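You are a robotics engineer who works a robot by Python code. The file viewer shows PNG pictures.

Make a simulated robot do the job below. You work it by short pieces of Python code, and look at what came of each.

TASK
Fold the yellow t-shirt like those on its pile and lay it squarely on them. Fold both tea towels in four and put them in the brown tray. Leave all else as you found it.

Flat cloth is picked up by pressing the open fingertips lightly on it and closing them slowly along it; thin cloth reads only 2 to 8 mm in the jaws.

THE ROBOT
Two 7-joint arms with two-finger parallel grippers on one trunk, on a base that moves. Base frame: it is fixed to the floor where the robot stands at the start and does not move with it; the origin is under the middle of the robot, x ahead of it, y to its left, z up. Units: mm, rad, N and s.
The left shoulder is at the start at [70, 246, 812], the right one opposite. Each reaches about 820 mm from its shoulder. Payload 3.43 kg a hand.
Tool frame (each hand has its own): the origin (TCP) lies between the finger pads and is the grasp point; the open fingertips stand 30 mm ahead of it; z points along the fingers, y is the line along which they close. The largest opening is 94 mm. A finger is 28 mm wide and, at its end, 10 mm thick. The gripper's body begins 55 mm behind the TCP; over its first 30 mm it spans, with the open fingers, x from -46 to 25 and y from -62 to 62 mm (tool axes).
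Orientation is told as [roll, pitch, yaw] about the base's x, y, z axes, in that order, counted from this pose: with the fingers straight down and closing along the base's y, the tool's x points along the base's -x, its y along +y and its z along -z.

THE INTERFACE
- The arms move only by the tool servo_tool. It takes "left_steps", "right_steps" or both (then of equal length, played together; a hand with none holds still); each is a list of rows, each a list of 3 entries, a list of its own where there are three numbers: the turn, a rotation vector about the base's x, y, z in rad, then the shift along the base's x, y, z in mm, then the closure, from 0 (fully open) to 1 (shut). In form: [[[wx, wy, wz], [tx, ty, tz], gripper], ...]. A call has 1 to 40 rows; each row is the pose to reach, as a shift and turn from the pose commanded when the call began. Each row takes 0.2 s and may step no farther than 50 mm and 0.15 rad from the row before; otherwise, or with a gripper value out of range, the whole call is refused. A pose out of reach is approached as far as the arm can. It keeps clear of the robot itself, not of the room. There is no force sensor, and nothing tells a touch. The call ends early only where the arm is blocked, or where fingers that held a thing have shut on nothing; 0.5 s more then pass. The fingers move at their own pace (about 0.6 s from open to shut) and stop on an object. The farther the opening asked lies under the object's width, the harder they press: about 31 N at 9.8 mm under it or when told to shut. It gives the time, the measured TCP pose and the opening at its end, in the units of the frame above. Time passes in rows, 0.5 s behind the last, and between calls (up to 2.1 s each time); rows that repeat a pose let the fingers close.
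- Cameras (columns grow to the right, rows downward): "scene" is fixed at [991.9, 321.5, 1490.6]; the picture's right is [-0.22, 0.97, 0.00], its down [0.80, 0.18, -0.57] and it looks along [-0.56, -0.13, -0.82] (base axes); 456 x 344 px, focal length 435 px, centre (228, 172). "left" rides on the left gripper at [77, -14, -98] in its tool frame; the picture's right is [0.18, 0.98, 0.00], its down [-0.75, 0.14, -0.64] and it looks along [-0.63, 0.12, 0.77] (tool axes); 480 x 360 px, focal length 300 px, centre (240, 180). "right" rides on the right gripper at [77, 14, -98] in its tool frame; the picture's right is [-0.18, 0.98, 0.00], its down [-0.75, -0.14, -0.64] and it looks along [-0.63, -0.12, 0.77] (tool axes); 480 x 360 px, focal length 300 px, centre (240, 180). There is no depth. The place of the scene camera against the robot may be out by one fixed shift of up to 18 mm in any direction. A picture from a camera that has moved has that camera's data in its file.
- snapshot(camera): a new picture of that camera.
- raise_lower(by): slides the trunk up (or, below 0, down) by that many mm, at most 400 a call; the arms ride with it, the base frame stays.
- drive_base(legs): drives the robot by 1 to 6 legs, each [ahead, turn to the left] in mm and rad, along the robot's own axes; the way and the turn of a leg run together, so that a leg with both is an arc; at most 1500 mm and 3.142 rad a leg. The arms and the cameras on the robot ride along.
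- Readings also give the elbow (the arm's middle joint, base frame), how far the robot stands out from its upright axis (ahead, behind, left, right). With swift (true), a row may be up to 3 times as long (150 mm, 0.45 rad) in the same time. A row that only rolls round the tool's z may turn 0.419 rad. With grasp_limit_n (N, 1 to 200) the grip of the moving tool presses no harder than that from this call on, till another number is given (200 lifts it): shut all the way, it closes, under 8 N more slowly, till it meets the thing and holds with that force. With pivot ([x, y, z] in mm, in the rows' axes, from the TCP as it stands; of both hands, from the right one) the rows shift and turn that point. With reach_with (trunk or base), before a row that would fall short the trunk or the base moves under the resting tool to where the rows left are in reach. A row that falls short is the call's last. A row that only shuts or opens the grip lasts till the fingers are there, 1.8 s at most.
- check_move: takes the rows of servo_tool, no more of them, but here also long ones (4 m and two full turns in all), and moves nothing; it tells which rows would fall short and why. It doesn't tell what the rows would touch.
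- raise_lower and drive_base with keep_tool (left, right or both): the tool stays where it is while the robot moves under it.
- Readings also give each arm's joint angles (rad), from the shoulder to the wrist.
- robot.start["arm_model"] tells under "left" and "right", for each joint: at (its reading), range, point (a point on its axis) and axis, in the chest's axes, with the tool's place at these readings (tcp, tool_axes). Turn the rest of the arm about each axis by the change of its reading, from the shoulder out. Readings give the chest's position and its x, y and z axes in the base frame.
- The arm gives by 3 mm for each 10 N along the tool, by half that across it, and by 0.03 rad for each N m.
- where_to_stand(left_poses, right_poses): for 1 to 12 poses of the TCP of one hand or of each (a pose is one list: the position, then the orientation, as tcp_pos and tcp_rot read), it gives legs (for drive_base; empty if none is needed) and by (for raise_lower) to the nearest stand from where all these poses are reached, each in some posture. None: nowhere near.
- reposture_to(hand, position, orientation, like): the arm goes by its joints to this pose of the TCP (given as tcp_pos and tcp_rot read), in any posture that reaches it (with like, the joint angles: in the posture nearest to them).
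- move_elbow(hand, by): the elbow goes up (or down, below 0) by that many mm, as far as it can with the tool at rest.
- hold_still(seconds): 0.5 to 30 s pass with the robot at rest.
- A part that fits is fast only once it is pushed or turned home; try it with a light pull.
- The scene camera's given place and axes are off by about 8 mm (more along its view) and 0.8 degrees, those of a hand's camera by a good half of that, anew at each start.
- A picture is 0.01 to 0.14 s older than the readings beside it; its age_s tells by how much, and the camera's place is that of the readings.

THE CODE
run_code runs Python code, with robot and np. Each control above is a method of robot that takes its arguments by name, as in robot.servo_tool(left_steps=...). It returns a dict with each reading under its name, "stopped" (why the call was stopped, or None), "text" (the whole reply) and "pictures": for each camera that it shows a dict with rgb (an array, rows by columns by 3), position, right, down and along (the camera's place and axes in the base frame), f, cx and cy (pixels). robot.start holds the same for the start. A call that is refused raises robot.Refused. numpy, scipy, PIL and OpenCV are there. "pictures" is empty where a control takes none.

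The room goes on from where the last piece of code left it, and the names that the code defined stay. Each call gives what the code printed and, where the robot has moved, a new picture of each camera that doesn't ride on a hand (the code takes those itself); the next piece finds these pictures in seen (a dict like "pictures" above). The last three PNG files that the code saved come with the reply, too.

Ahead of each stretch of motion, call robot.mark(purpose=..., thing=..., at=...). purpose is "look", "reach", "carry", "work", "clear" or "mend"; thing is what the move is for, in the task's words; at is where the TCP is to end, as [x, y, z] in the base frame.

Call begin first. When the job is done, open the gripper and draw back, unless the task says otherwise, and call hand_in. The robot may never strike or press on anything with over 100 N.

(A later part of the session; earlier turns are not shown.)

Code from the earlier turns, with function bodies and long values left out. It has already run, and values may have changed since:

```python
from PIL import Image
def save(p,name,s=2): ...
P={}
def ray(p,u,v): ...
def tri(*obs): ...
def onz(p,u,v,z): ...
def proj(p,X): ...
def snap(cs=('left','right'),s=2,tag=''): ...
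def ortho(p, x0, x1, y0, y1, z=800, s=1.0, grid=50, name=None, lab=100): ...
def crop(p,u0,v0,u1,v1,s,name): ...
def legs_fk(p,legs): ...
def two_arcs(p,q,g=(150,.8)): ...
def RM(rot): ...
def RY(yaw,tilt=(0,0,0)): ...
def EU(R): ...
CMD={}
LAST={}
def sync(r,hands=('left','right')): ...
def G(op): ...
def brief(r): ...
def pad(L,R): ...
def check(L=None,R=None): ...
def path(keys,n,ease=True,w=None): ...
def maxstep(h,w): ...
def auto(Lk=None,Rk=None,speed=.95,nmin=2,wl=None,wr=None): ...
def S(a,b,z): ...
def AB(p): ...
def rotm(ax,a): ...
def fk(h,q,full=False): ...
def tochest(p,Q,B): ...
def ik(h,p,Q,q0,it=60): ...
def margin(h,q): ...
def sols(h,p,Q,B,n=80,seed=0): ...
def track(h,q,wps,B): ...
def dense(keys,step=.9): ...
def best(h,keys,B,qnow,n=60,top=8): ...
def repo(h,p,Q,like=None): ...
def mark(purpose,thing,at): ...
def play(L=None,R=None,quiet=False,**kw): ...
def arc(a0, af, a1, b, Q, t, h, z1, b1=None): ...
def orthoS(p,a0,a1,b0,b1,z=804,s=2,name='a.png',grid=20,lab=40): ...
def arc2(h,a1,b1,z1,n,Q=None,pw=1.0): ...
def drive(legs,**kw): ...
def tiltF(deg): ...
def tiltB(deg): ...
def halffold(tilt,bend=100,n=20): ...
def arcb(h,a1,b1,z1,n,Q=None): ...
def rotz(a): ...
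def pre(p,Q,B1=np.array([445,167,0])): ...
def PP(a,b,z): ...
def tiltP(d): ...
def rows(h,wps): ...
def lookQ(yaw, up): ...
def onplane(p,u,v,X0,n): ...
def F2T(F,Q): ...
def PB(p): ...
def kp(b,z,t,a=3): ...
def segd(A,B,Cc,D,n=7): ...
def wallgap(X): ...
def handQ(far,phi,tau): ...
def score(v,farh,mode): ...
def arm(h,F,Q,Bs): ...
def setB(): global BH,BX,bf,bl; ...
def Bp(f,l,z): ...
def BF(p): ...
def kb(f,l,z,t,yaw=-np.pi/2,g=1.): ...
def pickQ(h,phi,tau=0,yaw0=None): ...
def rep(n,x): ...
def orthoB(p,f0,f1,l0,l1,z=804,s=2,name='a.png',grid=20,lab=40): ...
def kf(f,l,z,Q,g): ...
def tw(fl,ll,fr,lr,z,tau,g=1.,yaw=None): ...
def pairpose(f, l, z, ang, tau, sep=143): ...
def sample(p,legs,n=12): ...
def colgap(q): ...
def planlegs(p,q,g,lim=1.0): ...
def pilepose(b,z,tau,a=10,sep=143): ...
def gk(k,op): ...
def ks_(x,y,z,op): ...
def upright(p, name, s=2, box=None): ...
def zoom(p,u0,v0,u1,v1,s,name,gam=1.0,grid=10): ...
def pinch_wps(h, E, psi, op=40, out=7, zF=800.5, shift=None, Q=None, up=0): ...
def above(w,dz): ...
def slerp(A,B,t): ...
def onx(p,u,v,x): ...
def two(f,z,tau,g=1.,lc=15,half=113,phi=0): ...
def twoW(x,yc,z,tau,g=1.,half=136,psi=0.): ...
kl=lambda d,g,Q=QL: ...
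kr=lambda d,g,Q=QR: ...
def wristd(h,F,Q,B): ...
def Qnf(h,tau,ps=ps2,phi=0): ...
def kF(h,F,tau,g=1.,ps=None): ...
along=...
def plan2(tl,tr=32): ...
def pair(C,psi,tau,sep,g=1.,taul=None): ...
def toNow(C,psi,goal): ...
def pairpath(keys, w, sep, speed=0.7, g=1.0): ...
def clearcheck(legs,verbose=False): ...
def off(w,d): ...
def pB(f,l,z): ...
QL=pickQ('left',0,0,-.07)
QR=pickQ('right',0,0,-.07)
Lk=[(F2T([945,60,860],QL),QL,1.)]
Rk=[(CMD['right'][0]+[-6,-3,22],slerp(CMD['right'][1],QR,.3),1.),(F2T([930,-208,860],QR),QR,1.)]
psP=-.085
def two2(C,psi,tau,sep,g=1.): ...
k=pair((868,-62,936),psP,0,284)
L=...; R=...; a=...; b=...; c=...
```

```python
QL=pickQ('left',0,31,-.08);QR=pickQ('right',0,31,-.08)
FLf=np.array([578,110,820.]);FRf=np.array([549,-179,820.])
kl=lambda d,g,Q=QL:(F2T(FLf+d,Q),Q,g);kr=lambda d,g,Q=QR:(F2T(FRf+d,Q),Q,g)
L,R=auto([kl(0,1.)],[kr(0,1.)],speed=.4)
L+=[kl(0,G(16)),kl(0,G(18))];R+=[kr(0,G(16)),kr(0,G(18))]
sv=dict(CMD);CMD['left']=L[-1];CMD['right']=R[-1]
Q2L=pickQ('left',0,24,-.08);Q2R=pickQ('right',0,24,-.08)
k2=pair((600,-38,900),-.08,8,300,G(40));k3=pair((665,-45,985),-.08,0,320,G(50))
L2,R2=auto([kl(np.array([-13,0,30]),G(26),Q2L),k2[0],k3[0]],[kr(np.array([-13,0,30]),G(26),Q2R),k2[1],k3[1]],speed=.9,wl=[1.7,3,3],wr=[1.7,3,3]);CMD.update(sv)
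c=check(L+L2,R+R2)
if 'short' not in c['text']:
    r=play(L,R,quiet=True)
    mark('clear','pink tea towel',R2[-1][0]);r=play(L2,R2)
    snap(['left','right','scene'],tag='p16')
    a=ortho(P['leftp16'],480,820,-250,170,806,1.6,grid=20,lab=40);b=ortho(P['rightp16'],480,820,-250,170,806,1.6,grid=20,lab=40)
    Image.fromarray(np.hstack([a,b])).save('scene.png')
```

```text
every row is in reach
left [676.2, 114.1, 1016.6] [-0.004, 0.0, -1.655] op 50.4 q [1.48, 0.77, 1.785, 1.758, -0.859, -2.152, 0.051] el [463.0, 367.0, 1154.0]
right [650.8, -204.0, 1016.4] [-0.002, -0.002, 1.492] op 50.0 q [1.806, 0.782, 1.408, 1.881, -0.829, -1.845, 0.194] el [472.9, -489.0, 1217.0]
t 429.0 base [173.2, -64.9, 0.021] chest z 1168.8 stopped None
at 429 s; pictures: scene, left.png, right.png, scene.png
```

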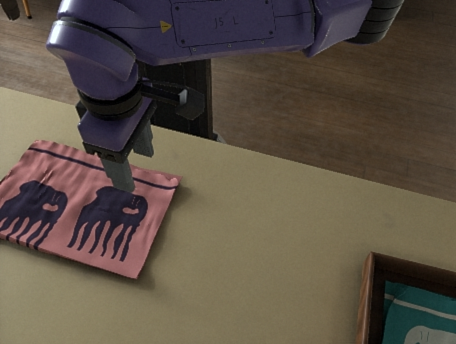

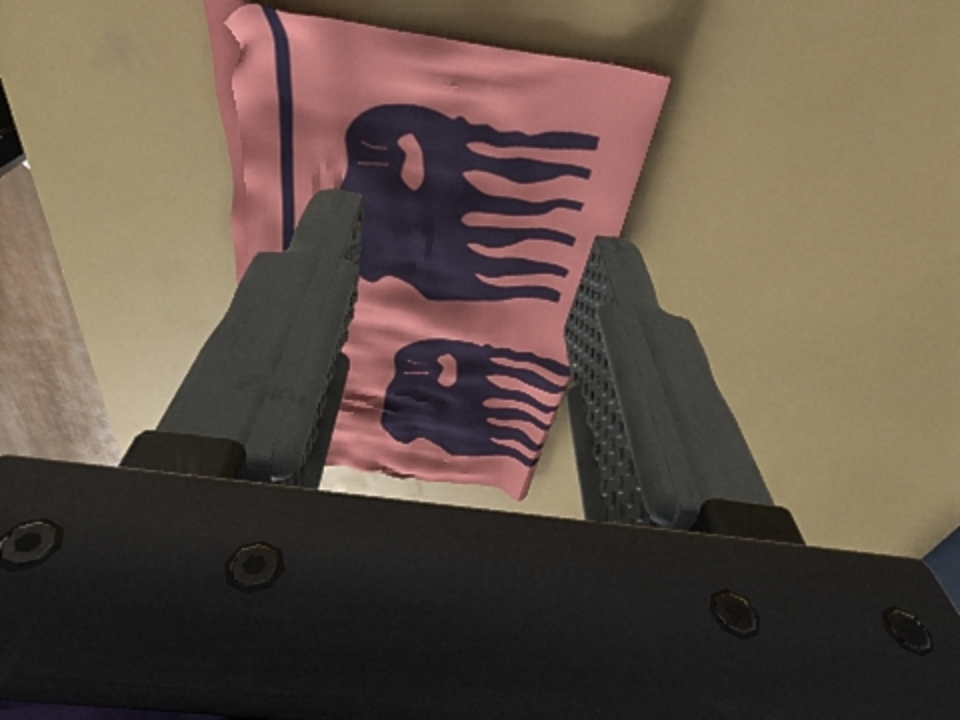

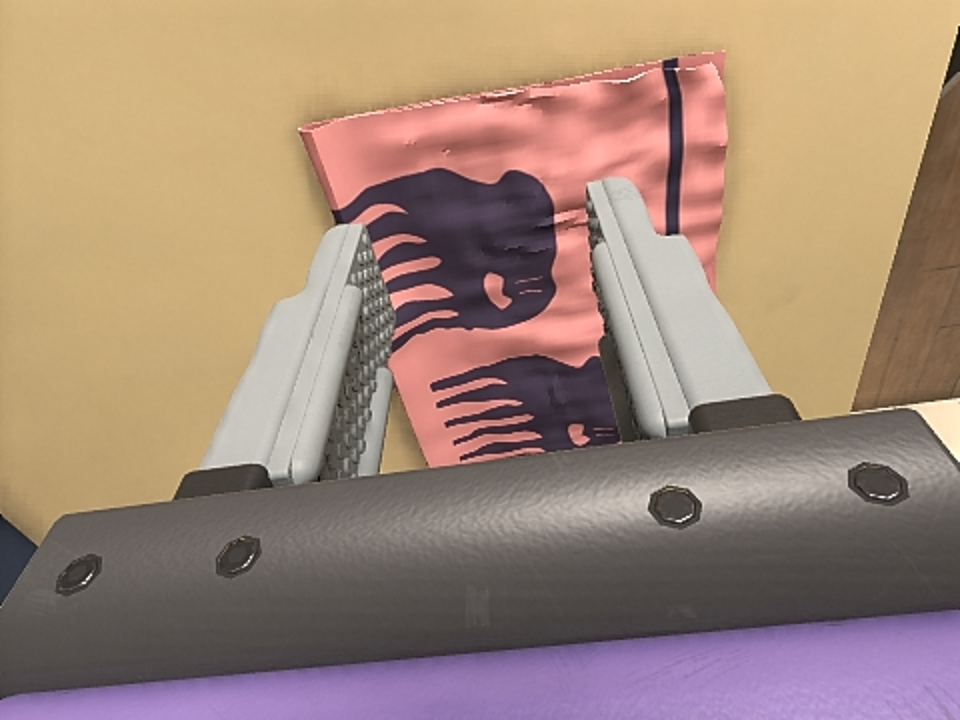

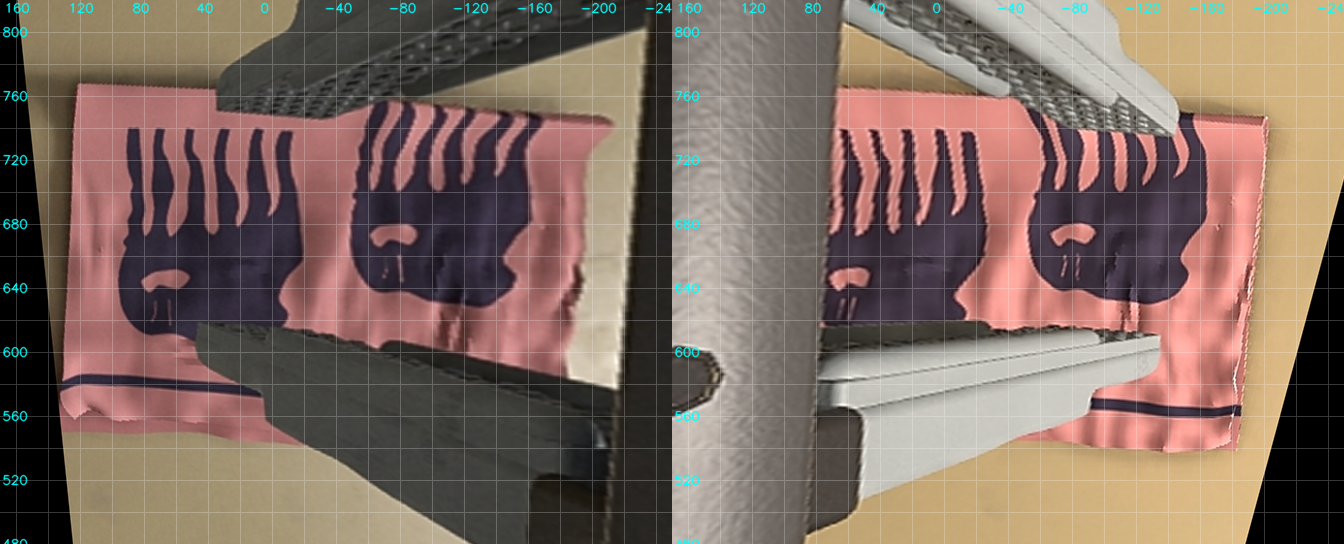

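```python
psS=-.095+np.pi/2;psE=-.055+np.pi/2
keysL=[((564,-162,801),0,psS),((571,-22,945),0,psS),((578,117,823),-28,psE)]
keysR=[((728,-178,801),0,psS),((735,-35,945),0,psS),((742,108,823),-25,psE)]
p0=np.array(LAST['robot x, y, heading']);res=[]
for s in range(60,170,10):
    for t in np.arange(-.15,.45,.04):
        q=legs_fk(p0,[[s,t]])
        for zc in (1100,1169):
            B=[*q,zc];m=[];fw=[];lat=[]
            for h,K in (('left',keysL),('right',keysR)):
                for F,tau,ps in K:
                    d,pc=wristd(h,F,Qnf(h,tau,ps),B);m.append(min(612-d,d-255));fw.append(pc[0]);lat.append(pc[1])
            res.append((round(min(min(m),min(fw)-245,lat[0]+225)),s,round(t,2),zc,np.round(m),round(min(fw)),round(lat[0]),round(colgap(q))))
res.sort(key=lambda x:-x[0])
for x in res[:5]:print(x)
for x in [x for x in res if x[3]==1169][:5]:print(x)
```

```text
(18, 80, np.float64(0.29), 1100, array([119., 148.,  96.,  99., 161.,  23.]), 263, -201, 217)
(16, 90, np.float64(0.25), 1100, array([132., 132.,  76.,  99., 163.,  19.]), 261, -187, 213)
(15, 70, np.float64(0.29), 1100, array([114., 156., 105., 109., 170.,  15.]), 273, -202, 227)
(14, 100, np.float64(0.21), 1100, array([145., 115.,  56.,  99., 165.,  15.]), 259, -174, 209)
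(12, 80, np.float64(0.25), 1100, array([127., 139.,  86., 109., 172.,  12.]), 271, -188, 223)
(11, 70, np.float64(0.33), 1169, array([ 91., 160., 137., 121., 155.,  13.]), 265, -214, 221)
(10, 80, np.float64(0.29), 1169, array([103., 143., 118., 121., 156.,  10.]), 263, -201, 217)
(10, 80, np.float64(0.33), 1169, array([ 96., 152., 128., 112., 145.,  20.]), 255, -212, 211)
(9, 90, np.float64(0.29), 1169, array([108., 136., 109., 112., 147.,  17.]), 254, -199, 207)
(7, 100, np.float64(0.25), 1169, array([121., 119.,  91., 112., 149.,  13.]), 252, -186, 203)
at 429 s; pictures: none, as the robot has not moved
```

```python
legs=[[80,.29]];cg,wg=clearcheck(legs)
if cg>50 and wg>120:
    mark('reach','pink tea towel',[727,-188,905])
    r=drive(legs);setB()
    QLn=Qnf('left',0,psS);QRn=Qnf('right',0,psS)
    pl,Ql,_=CMD['left'];pr,Qr,_=CMD['right']
    Lk=[(np.array([610,0,965.]),slerp(Ql,QLn,.6),G(46)),(np.array([564,-168,903.]),QLn,G(42))]
    Rk=[(np.array([760,-150,955.]),slerp(Qr,QRn,.6),G(46)),(np.array([728,-186,903.]),QRn,G(42))]
    L,R=auto(Lk,Rk,speed=.9,wl=[3,2.2],wr=[3,2.2]);print(len(L),min(np.linalg.norm(a[0]-b[0]) for a,b in zip(L,R)));c=check(L,R)
    if 'short' not in c['text']:
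        r=play(L,R);snap(['left','right','scene'],tag='p17')
        a=ortho(P['leftp17'],510,780,-240,-120,805,3,grid=10,lab=20);b=ortho(P['rightp17'],510,780,-240,-120,805,3,grid=10,lab=20)
        Image.fromarray(np.hstack([a,b])).save('scene.png')
```

```text
end [251.82 -51.73   0.31] col 217 {'left_tcp_pos': 470, 'left_elbow': 553, 'right_tcp_pos': 390, 'right_elbow': 457, 'lsh': 805} ymin -479
left [679.6, 263.4, 1016.5] [0.002, 0.002, -1.361] op 50.4 q [1.482, 0.77, 1.782, 1.761, -0.864, -2.147, 0.051] el [402.0, 445.0, 1155.0]
right [746.6, -48.9, 1016.1] [-0.003, 0.0, 1.784] op 50.0 q [1.808, 0.782, 1.405, 1.881, -0.831, -1.843, 0.194] el [659.0, -373.0, 1217.0]
t 431.1 base [252.1, -52.9, 0.311] chest z 1168.8 stopped None
13 164.98484778912274
every row is in reach
left [564.2, -168.1, 902.3] [0.002, 0.0, -0.098] op 41.6 q [1.564, -0.363, 1.361, 1.501, -1.073, -1.632, 1.944] el [528.0, 159.0, 1161.0]
right [728.5, -185.7, 902.8] [-0.002, 0.002, 3.049] op 40.9 q [1.419, 1.258, 1.501, 2.142, -1.211, -1.698, -1.321] el [584.0, -484.0, 1149.0]
t 434.6 base [252.1, -52.9, 0.311] chest z 1168.6 stopped None
at 435 s; pictures: scene, left.png, right.png, scene.png
```

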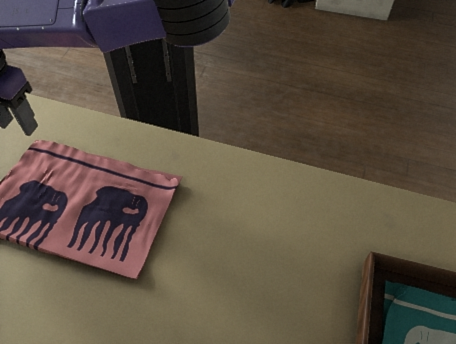

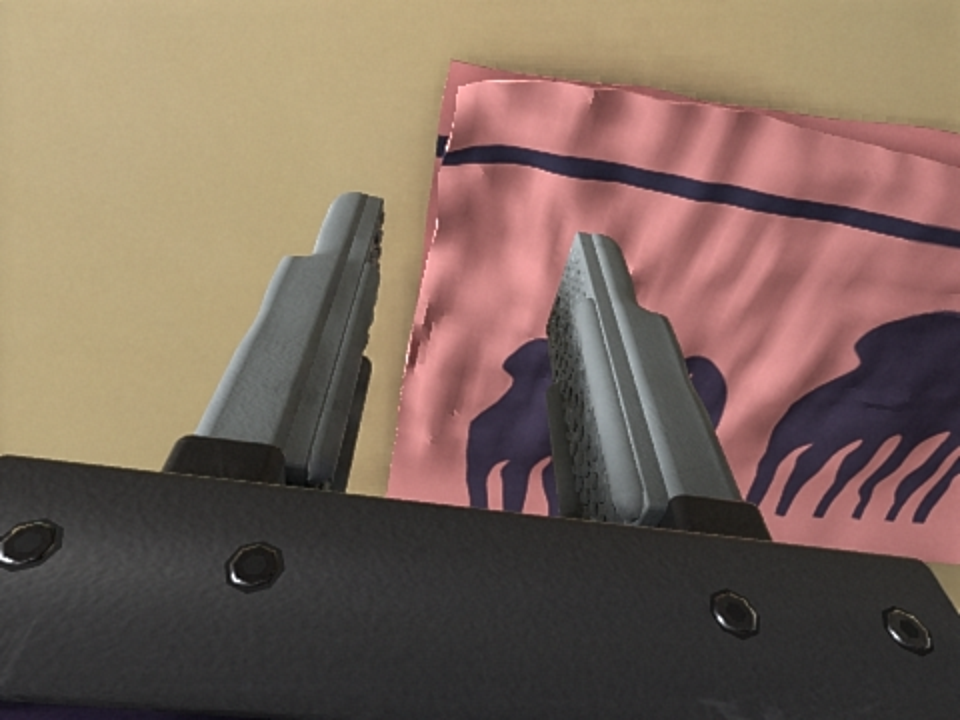

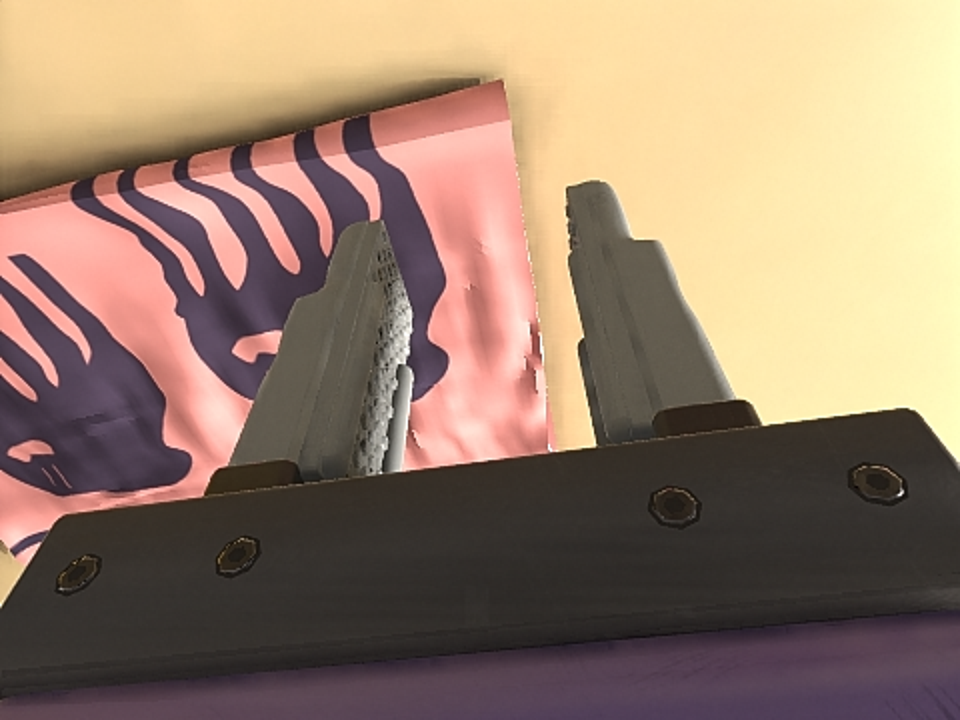

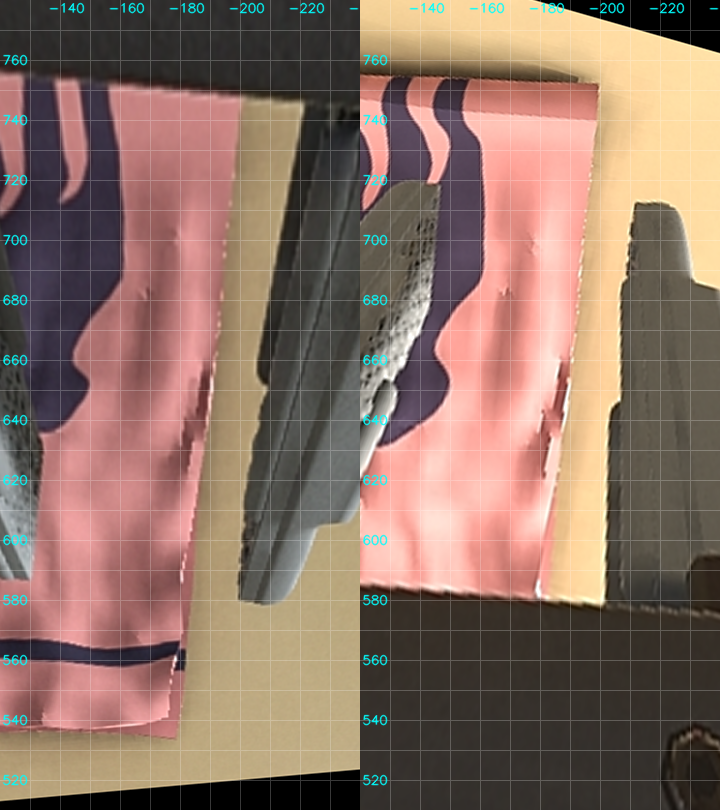

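```python
QLn=Qnf('left',5,psS);QRn=Qnf('right',5,psS)
WL=pinch_wps('left',(562,-181.5),psS,40,out=6,zF=799.8,shift=8,Q=QLn);WR=pinch_wps('right',(730,-197),psS,40,out=6,zF=799.8,shift=8,Q=QRn)
L,R=auto([WL[0]],[WR[0]],speed=.5);L+=WL;R+=WR
c=check(L,R)
if 'short' not in c['text']:
    mark('reach','pink tea towel',WR[-1][0]);r=play(L,R)
    if min(r['left_opening'],r['right_opening'])>2.8:
        C0=(CMD['left'][0]+30*CMD['left'][1][:,2]+CMD['right'][0]+30*CMD['right'][1][:,2])/2;sep=np.linalg.norm(CMD['left'][0]-CMD['right'][0]);print(C0,sep)
        C1=np.array([659,112,823.])
        pp=[(.08,850,3),(.28,912,0),(.5,938,-3),(.68,893,-11),(.84,853,-19)]
        keys=[(C0,psS,5)]+[(along(C0,C1,t,z),psS+(psE-psS)*t,ta) for t,z,ta in pp]
        L,R=pairpath(keys,[1.3,2,1.7,1.8,1.6],sep,speed=.65);print(len(L));c=check(L,R)
        if 'short' not in c['text']:
            mark('work','pink tea towel',[743,108,850]);r=play(L,R)
    snap(['left','right','scene'],tag='p18')
    a=ortho(P['leftp18'],510,800,-90,170,806,2.4,grid=20,lab=40);b=ortho(P['rightp18'],510,800,-90,170,806,2.4,grid=20,lab=40)
    Image.fromarray(np.hstack([a,b])).save('scene.png')
```

```text
left hand would fall short: row 3, 4, 5, 6, 7, 8, 9, 10 (row 3: the arm would meet the robot's body; short by 20.0 mm and 0.017 rad; the last pose is in reach with the trunk moved by -50.0 mm; with reach_with the robot looks for a place from which the rows are in reach)
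at 435 s; pictures: scene
```

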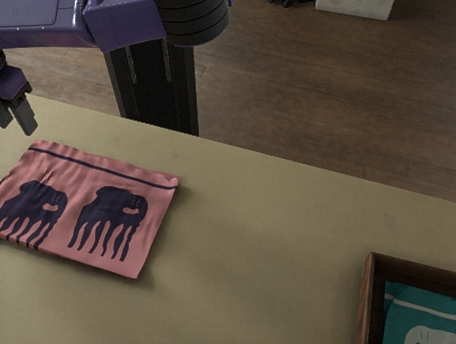

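```python
mark('reach','pink tea towel',WR[-1][0])
r=robot.raise_lower(by=-52);sync(r);setB();brief(r)
L,R=auto([WL[0]],[WR[0]],speed=.4);L+=WL;R+=WR
c=check(L,R)
if 'short' not in c['text']:
    r=play(L,R)
    if min(r['left_opening'],r['right_opening'])>2.8:
        C0=(CMD['left'][0]+30*CMD['left'][1][:,2]+CMD['right'][0]+30*CMD['right'][1][:,2])/2;sep=np.linalg.norm(CMD['left'][0]-CMD['right'][0]);print(C0,sep)
        C1=np.array([659,112,823.])
        pp=[(.08,850,3),(.28,912,0),(.5,938,-3),(.68,893,-11),(.84,853,-19)]
        keys=[(C0,psS,5)]+[(along(C0,C1,t,z),psS+(psE-psS)*t,ta) for t,z,ta in pp]
        L,R=pairpath(keys,[1.3,2,1.7,1.8,1.6],sep,speed=.65);print(len(L));c=check(L,R)
        if 'short' not in c['text']:
            mark('work','pink tea towel',[743,108,850]);r=play(L,R)
    snap(['left','right','scene'],tag='p18')
    a=ortho(P['leftp18'],510,800,-90,170,806,2.4,grid=20,lab=40);b=ortho(P['rightp18'],510,800,-90,170,806,2.4,grid=20,lab=40)
    Image.fromarray(np.hstack([a,b])).save('scene.png')
```

```text
left [564.0, -167.7, 850.6] [0.0, 0.0, -0.098] op 41.6 q [1.562, -0.363, 1.361, 1.503, -1.075, -1.63, 1.943] el [528.0, 159.0, 1109.0]
right [728.4, -185.7, 850.7] [-0.002, 0.0, 3.049] op 40.9 q [1.426, 1.258, 1.492, 2.14, -1.213, -1.693, -1.325] el [585.0, -484.0, 1098.0]
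t 435.9 base [252.1, -52.9, 0.311] chest z 1117.3 stopped None
left hand would fall short: row 2, 3, 4 (row 2: the arm would meet the robot's body; short by 5.0 mm and 0.017 rad; another posture of the arm reaches the last pose; with reach_with the robot looks for a place from which the rows are in reach)
at 436 s; pictures: scene
```

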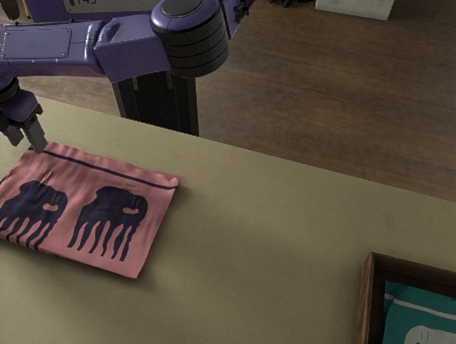

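```python
ok=False
for ex,tl in [(570,5),(570,4),(576,4),(576,3),(582,3)]:
    QLn=Qnf('left',tl,psS)
    WL=pinch_wps('left',(ex,-181.5-(ex-562)*.08),psS,39,out=5,zF=799.8,shift=8,Q=QLn)
    L,R=auto([WL[0]],[WR[0]],speed=.4);L+=WL;R+=WR
    c=check(L,R)
    if 'short' not in c['text']: ok=True;break
print(ex,tl,ok)
if ok:
    r=play(L,R)
    if min(r['left_opening'],r['right_opening'])>2.8:
        C0=(CMD['left'][0]+30*CMD['left'][1][:,2]+CMD['right'][0]+30*CMD['right'][1][:,2])/2;sep=np.linalg.norm(CMD['left'][0]-CMD['right'][0]);print(C0,sep)
        C1=np.array([659+(ex-562)/2,112,823.])
        pp=[(.08,850,3),(.28,912,0),(.5,938,-3),(.68,893,-11),(.84,853,-19)]
        keys=[(C0,psS,4.5)]+[(along(C0,C1,t,z),psS+(psE-psS)*t,ta) for t,z,ta in pp]
        L,R=pairpath(keys,[1.3,2,1.7,1.8,1.6],sep,speed=.65);print(len(L));c=check(L,R)
        if 'short' not in c['text']:
            mark('work','pink tea towel',[743,108,850]);r=play(L,R)
    snap(['left','right','scene'],tag='p18')
    a=ortho(P['leftp18'],510,800,-90,170,806,2.4,grid=20,lab=40);b=ortho(P['rightp18'],510,800,-90,170,806,2.4,grid=20,lab=40)
    Image.fromarray(np.hstack([a,b])).save('scene.png')
```

```text
left hand would fall short: row 2, 3, 4, 5 (row 2: the arm would meet the robot's body; short by 6.0 mm and 0.017 rad; another posture of the arm reaches the last pose; with reach_with the robot looks for a place from which the rows are in reach)
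every row is in reach
570 4 True
left [571.7, -162.5, 832.5] [0.068, -0.007, -0.096] op 2.7 q [1.323, -0.363, 1.447, 1.435, -1.194, -1.913, 2.028] el [520.0, 156.0, 1050.0]
right [731.0, -178.5, 833.1] [-0.089, 0.002, 3.046] op 2.5 q [1.377, 1.272, 1.489, 2.124, -1.288, -1.534, -1.415] el [580.0, -487.0, 1093.0]
t 438.4 base [252.1, -52.9, 0.311] chest z 1117.1 stopped None
at 438 s; pictures: scene, left.png, right.png, scene.png
```

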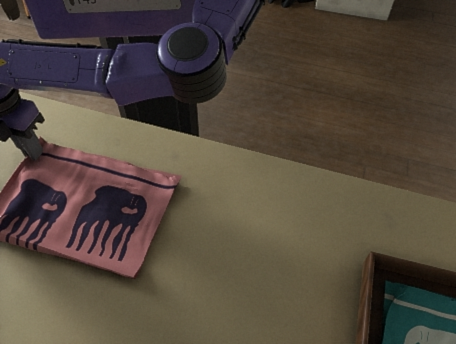

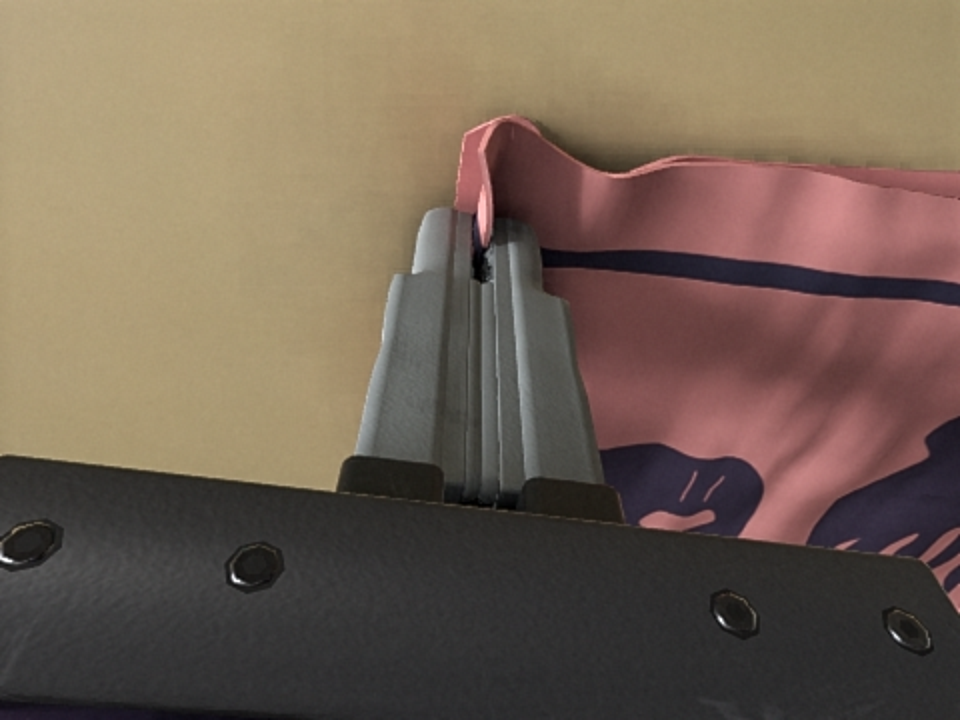

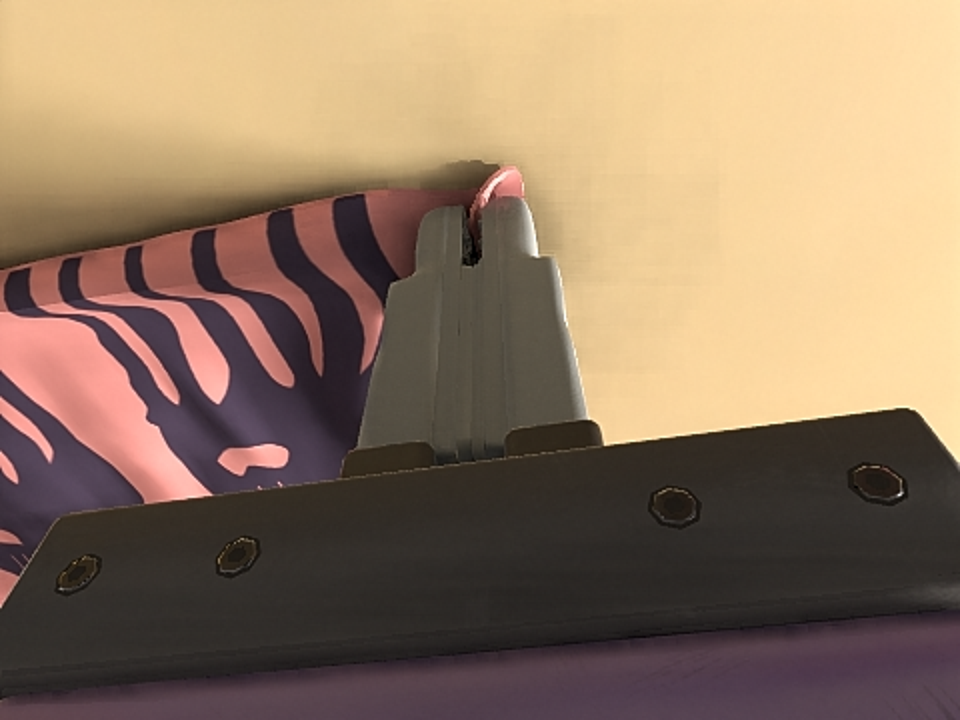

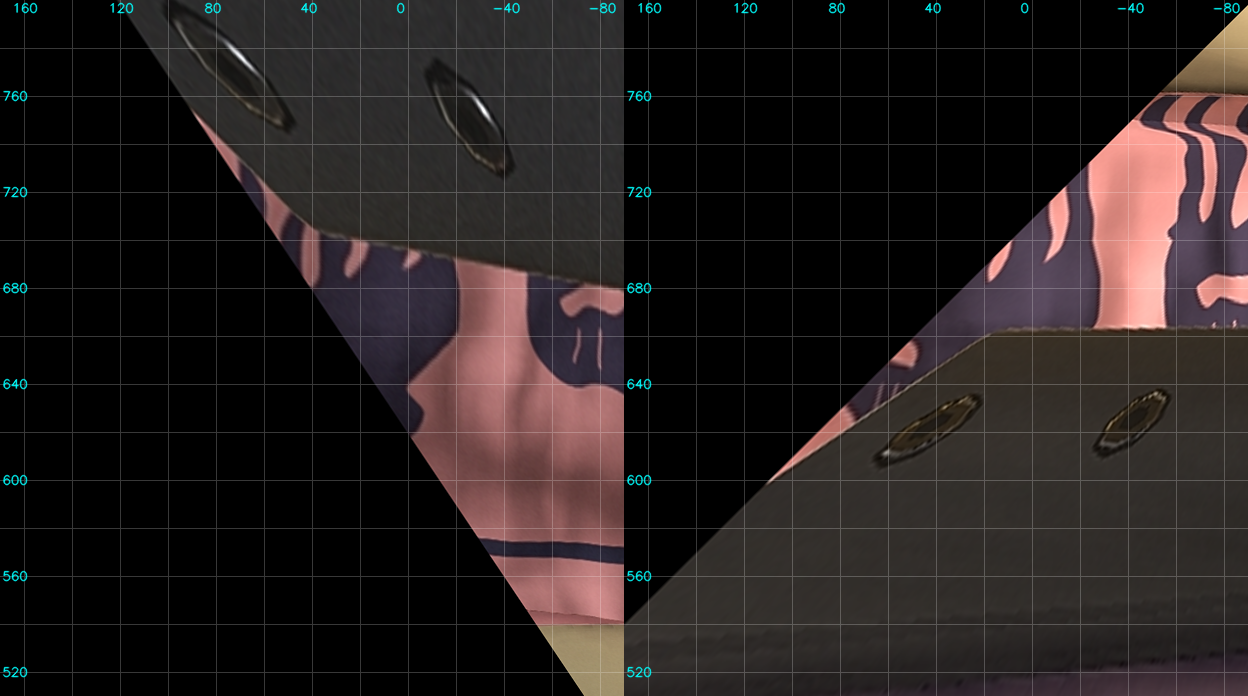

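```python
C0=(CMD['left'][0]+30*CMD['left'][1][:,2]+CMD['right'][0]+30*CMD['right'][1][:,2])/2;sep=np.linalg.norm(CMD['left'][0]-CMD['right'][0]);print(C0,sep)
C1=np.array([663,112,823.])
pp=[(.08,850,2),(.28,912,0),(.5,938,-3),(.68,893,-11),(.84,853,-19)]
keys=[(C0,psS,4)]+[(along(C0,C1,t,z),psS+(psE-psS)*t,ta) for t,z,ta in pp]
L,R=pairpath(keys,[1.3,2,1.7,1.8,1.6],sep,speed=.65);print(len(L));c=check(L,R)
if 'short' not in c['text']:
    mark('work','pink tea towel',[743,108,850]);r=play(L,R)
    snap(['left','right','scene'],tag='p19')
    a=ortho(P['leftp19'],510,800,-90,170,806,2.4,grid=20,lab=40);b=ortho(P['rightp19'],510,800,-90,170,806,2.4,grid=20,lab=40)
    Image.fromarray(np.hstack([a,b])).save('scene.png')
```

```text
[ 652.110572   -167.42032764  799.8       ] 160.6893914865111
14
every row is in reach
left [581.5, 82.2, 881.6] [-0.333, -0.003, -0.063] op 2.1 q [1.072, 0.67, 1.876, 2.142, -1.183, -1.775, 1.564] el [401.0, 420.0, 1009.0]
right [741.5, 72.5, 881.4] [0.339, 0.0, 3.077] op 2.1 q [1.62, 0.134, 1.337, 1.274, -0.757, -2.108, -0.92] el [672.0, -186.0, 1125.0]
t 441.8 base [252.1, -52.9, 0.311] chest z 1117.6 stopped None
at 442 s; pictures: scene, left.png, right.png, scene.png
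```

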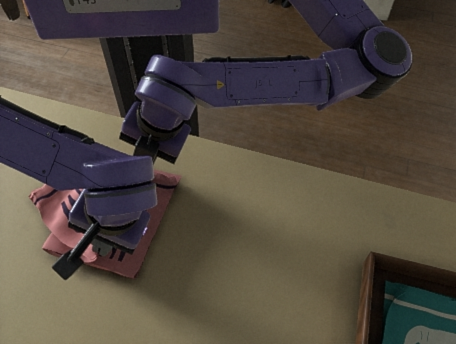

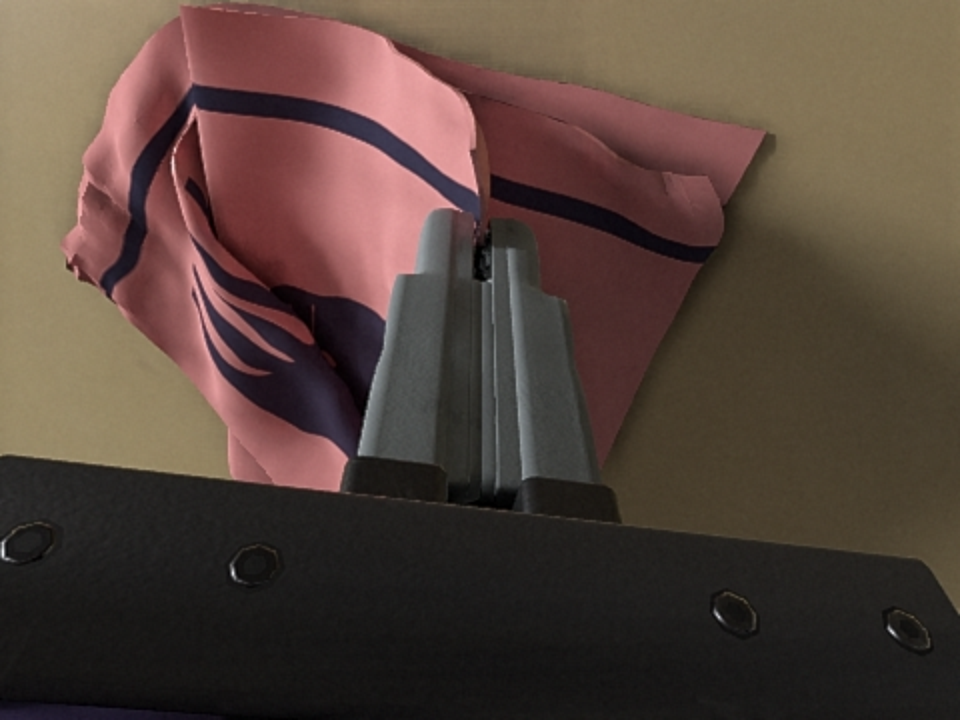

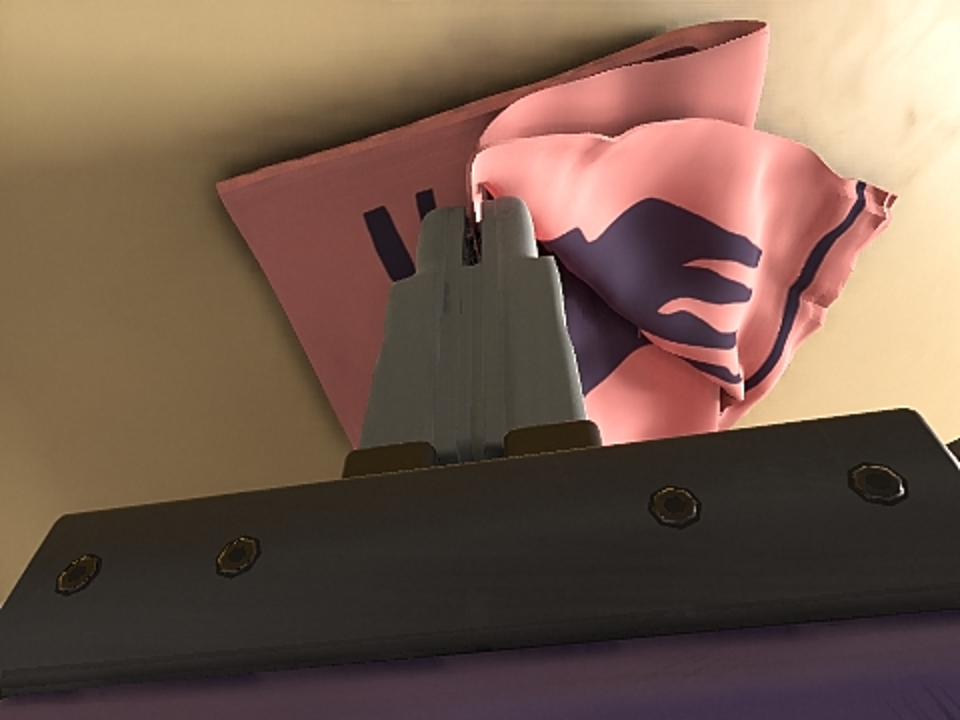

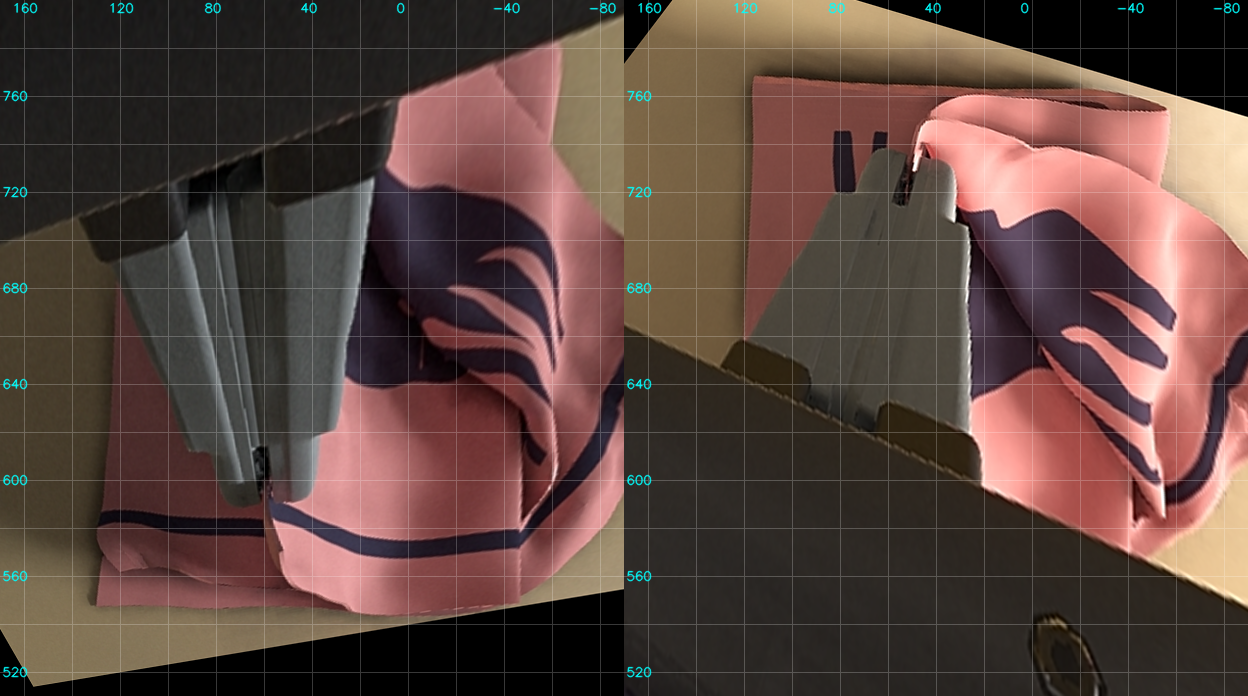

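```python
C0=(CMD['left'][0]+30*CMD['left'][1][:,2]+CMD['right'][0]+30*CMD['right'][1][:,2])/2
C1=np.array([665.5,111,822.])
for te in (-27,-24,-21):
    L,R=pairpath([(C0,psE-.006,-19),(C1+[-1,-17,11],psE,(te-19)/2),(C1,psE,te)],[2,1.3],sep,speed=.4)
    a=pair(C1,psE,te,sep,G(16));b=pair(C1,psE,te,sep,G(18));L+=[a[0],b[0]];R+=[a[1],b[1]]
    sv=dict(CMD);CMD['left']=L[-1];CMD['right']=R[-1]
    k1=pair(C1+[1,12,30],psE,te+5,sep,G(26))
    QLx=pickQ('left',0,0,1.9);QRx=pickQ('right',0,0,1.0)
    L2,R2=auto([k1[0],kF('left',(590,100,900),-8,G(38),psE+.1),(np.array([625,20,965.]),QLx,G(42))],[k1[1],kF('right',(765,60,915),-6,G(45),psE-.1),(np.array([800,-200,1010.]),QRx,G(60))],speed=.9,wl=[1.5,2.5,5],wr=[1.5,2.5,5]);CMD.update(sv)
    print(min(np.linalg.norm(a[0]-b[0]) for a,b in zip(L2,R2)))
    c=check(L+L2,R+R2)
    if 'short' not in c['text']: break
if 'short' not in c['text']:
    r=play(L,R,quiet=True)
    mark('mend','pink tea towel',[685,-75,835]);r=play(L2,R2)
    snap(['left','right','scene'],tag='p20')
    a=ortho(P['leftp20'],510,800,-130,170,808,2.2,grid=20,lab=40);b=ortho(P['rightp20'],510,800,-130,170,808,2.2,grid=20,lab=40)
    Image.fromarray(np.hstack([a,b])).save('scene.png')
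```

```text
160.53356004271097
every row is in reach
left [624.7, 19.6, 965.7] [-0.002, 0.0, 0.335] op 41.4 q [1.578, 0.243, 1.672, 1.84, -0.848, -2.051, 2.311] el [502.0, 330.0, 1122.0]
right [799.4, -199.6, 1010.2] [0.002, -0.002, 2.564] op 61.1 q [1.876, 1.166, 1.449, 1.866, -0.7, -2.086, -0.84] el [600.0, -466.0, 1156.0]
t 447.9 base [252.1, -52.9, 0.311] chest z 1117.3 stopped None
at 448 s; pictures: scene, left.png, right.png, scene.png
```

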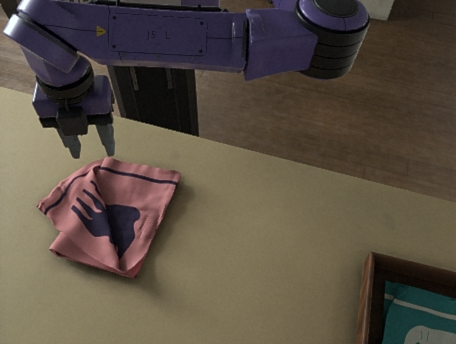

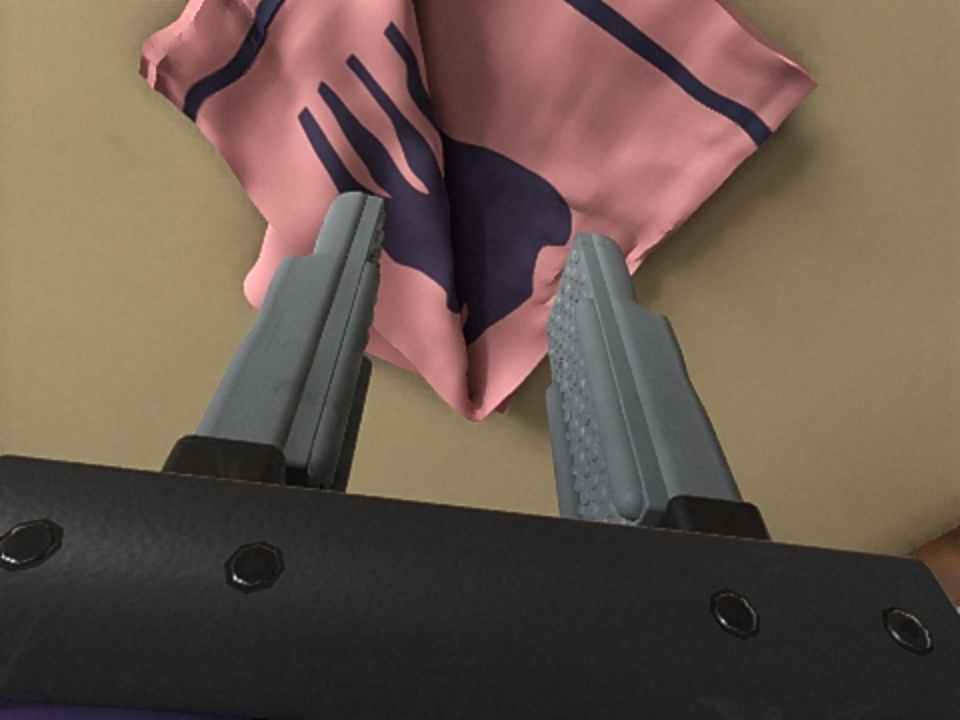

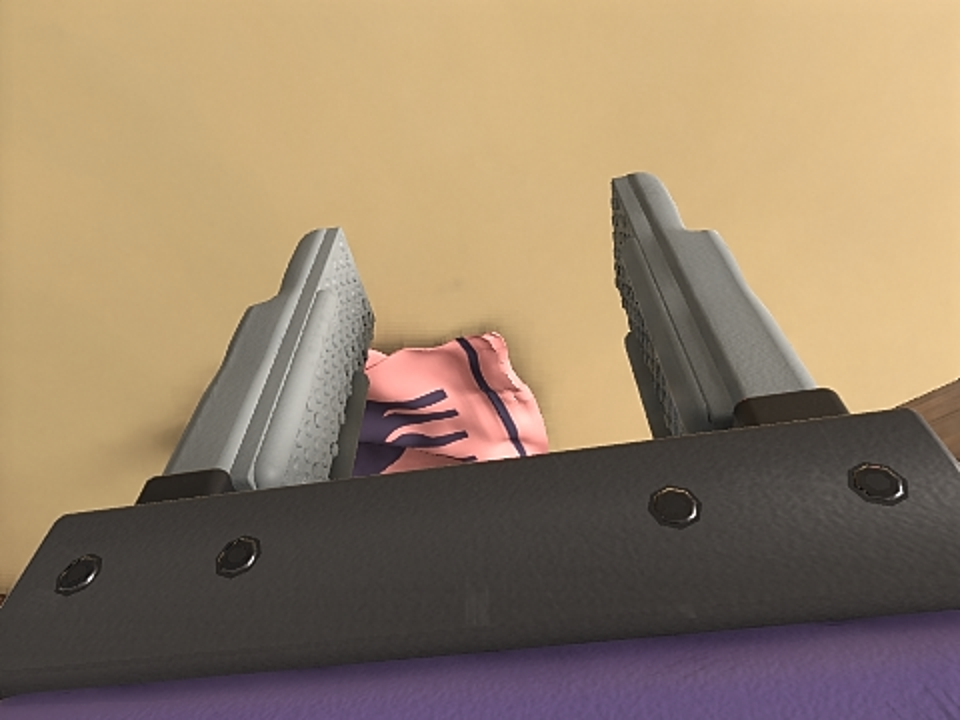

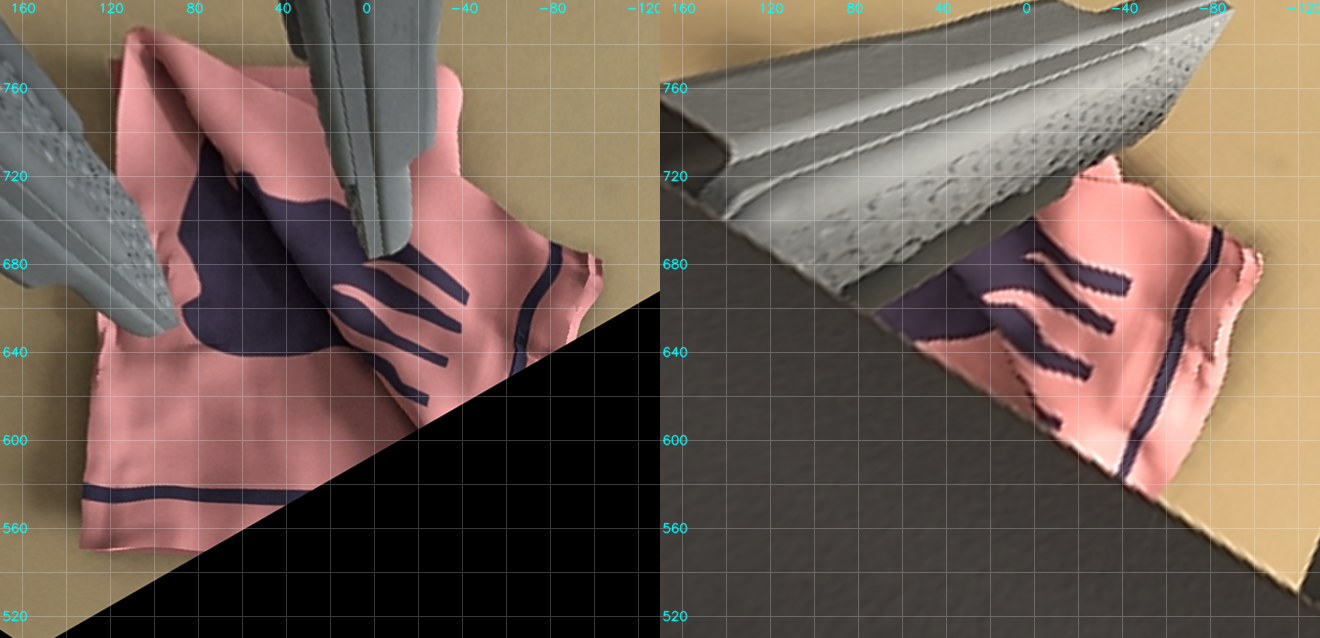

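```python
s=P['scenep20'];print([onz(s,*uv,806).round() for uv in [(107,157),(37,206),(181,173),(135,277),(49,247)]])
psD=2.1;Qp=pickQ('left',0,4,psD)
WL=pinch_wps('left',(681,-103),psD,40,out=4,zF=799.6,shift=8,Q=Qp)
L,_=auto([above(WL[0],55)],None,speed=.8);c=check(L+[WL[0]],None)
if 'short' not in c['text']:
    r=play(L,None);snap(['left','scene'],tag='p21')
    ortho(P['leftp21'],620,740,-130,-20,805,6,grid=10,lab=20,name='a.png');
```

```text
[array([542., -27., 806.]), array([ 675., -109.,  806.]), array([546., 126., 806.]), array([763., 112., 806.]), array([746., -50., 806.])]
every row is in reach
left [672.9, -91.7, 885.0] [0.073, 0.0, 0.531] op 41.4 q [1.466, -0.23, 1.548, 1.276, -1.009, -1.974, 2.375] el [530.0, 196.0, 1087.0]
right [799.7, -199.6, 1010.2] [0.004, 0.0, 2.564] op 61.1 q [1.878, 1.162, 1.449, 1.864, -0.698, -2.087, -0.838] el [600.0, -466.0, 1156.0]
t 449.5 base [252.1, -52.9, 0.311] chest z 1116.6 stopped None
at 450 s; pictures: scene, left.png, scene.png, a.png
```

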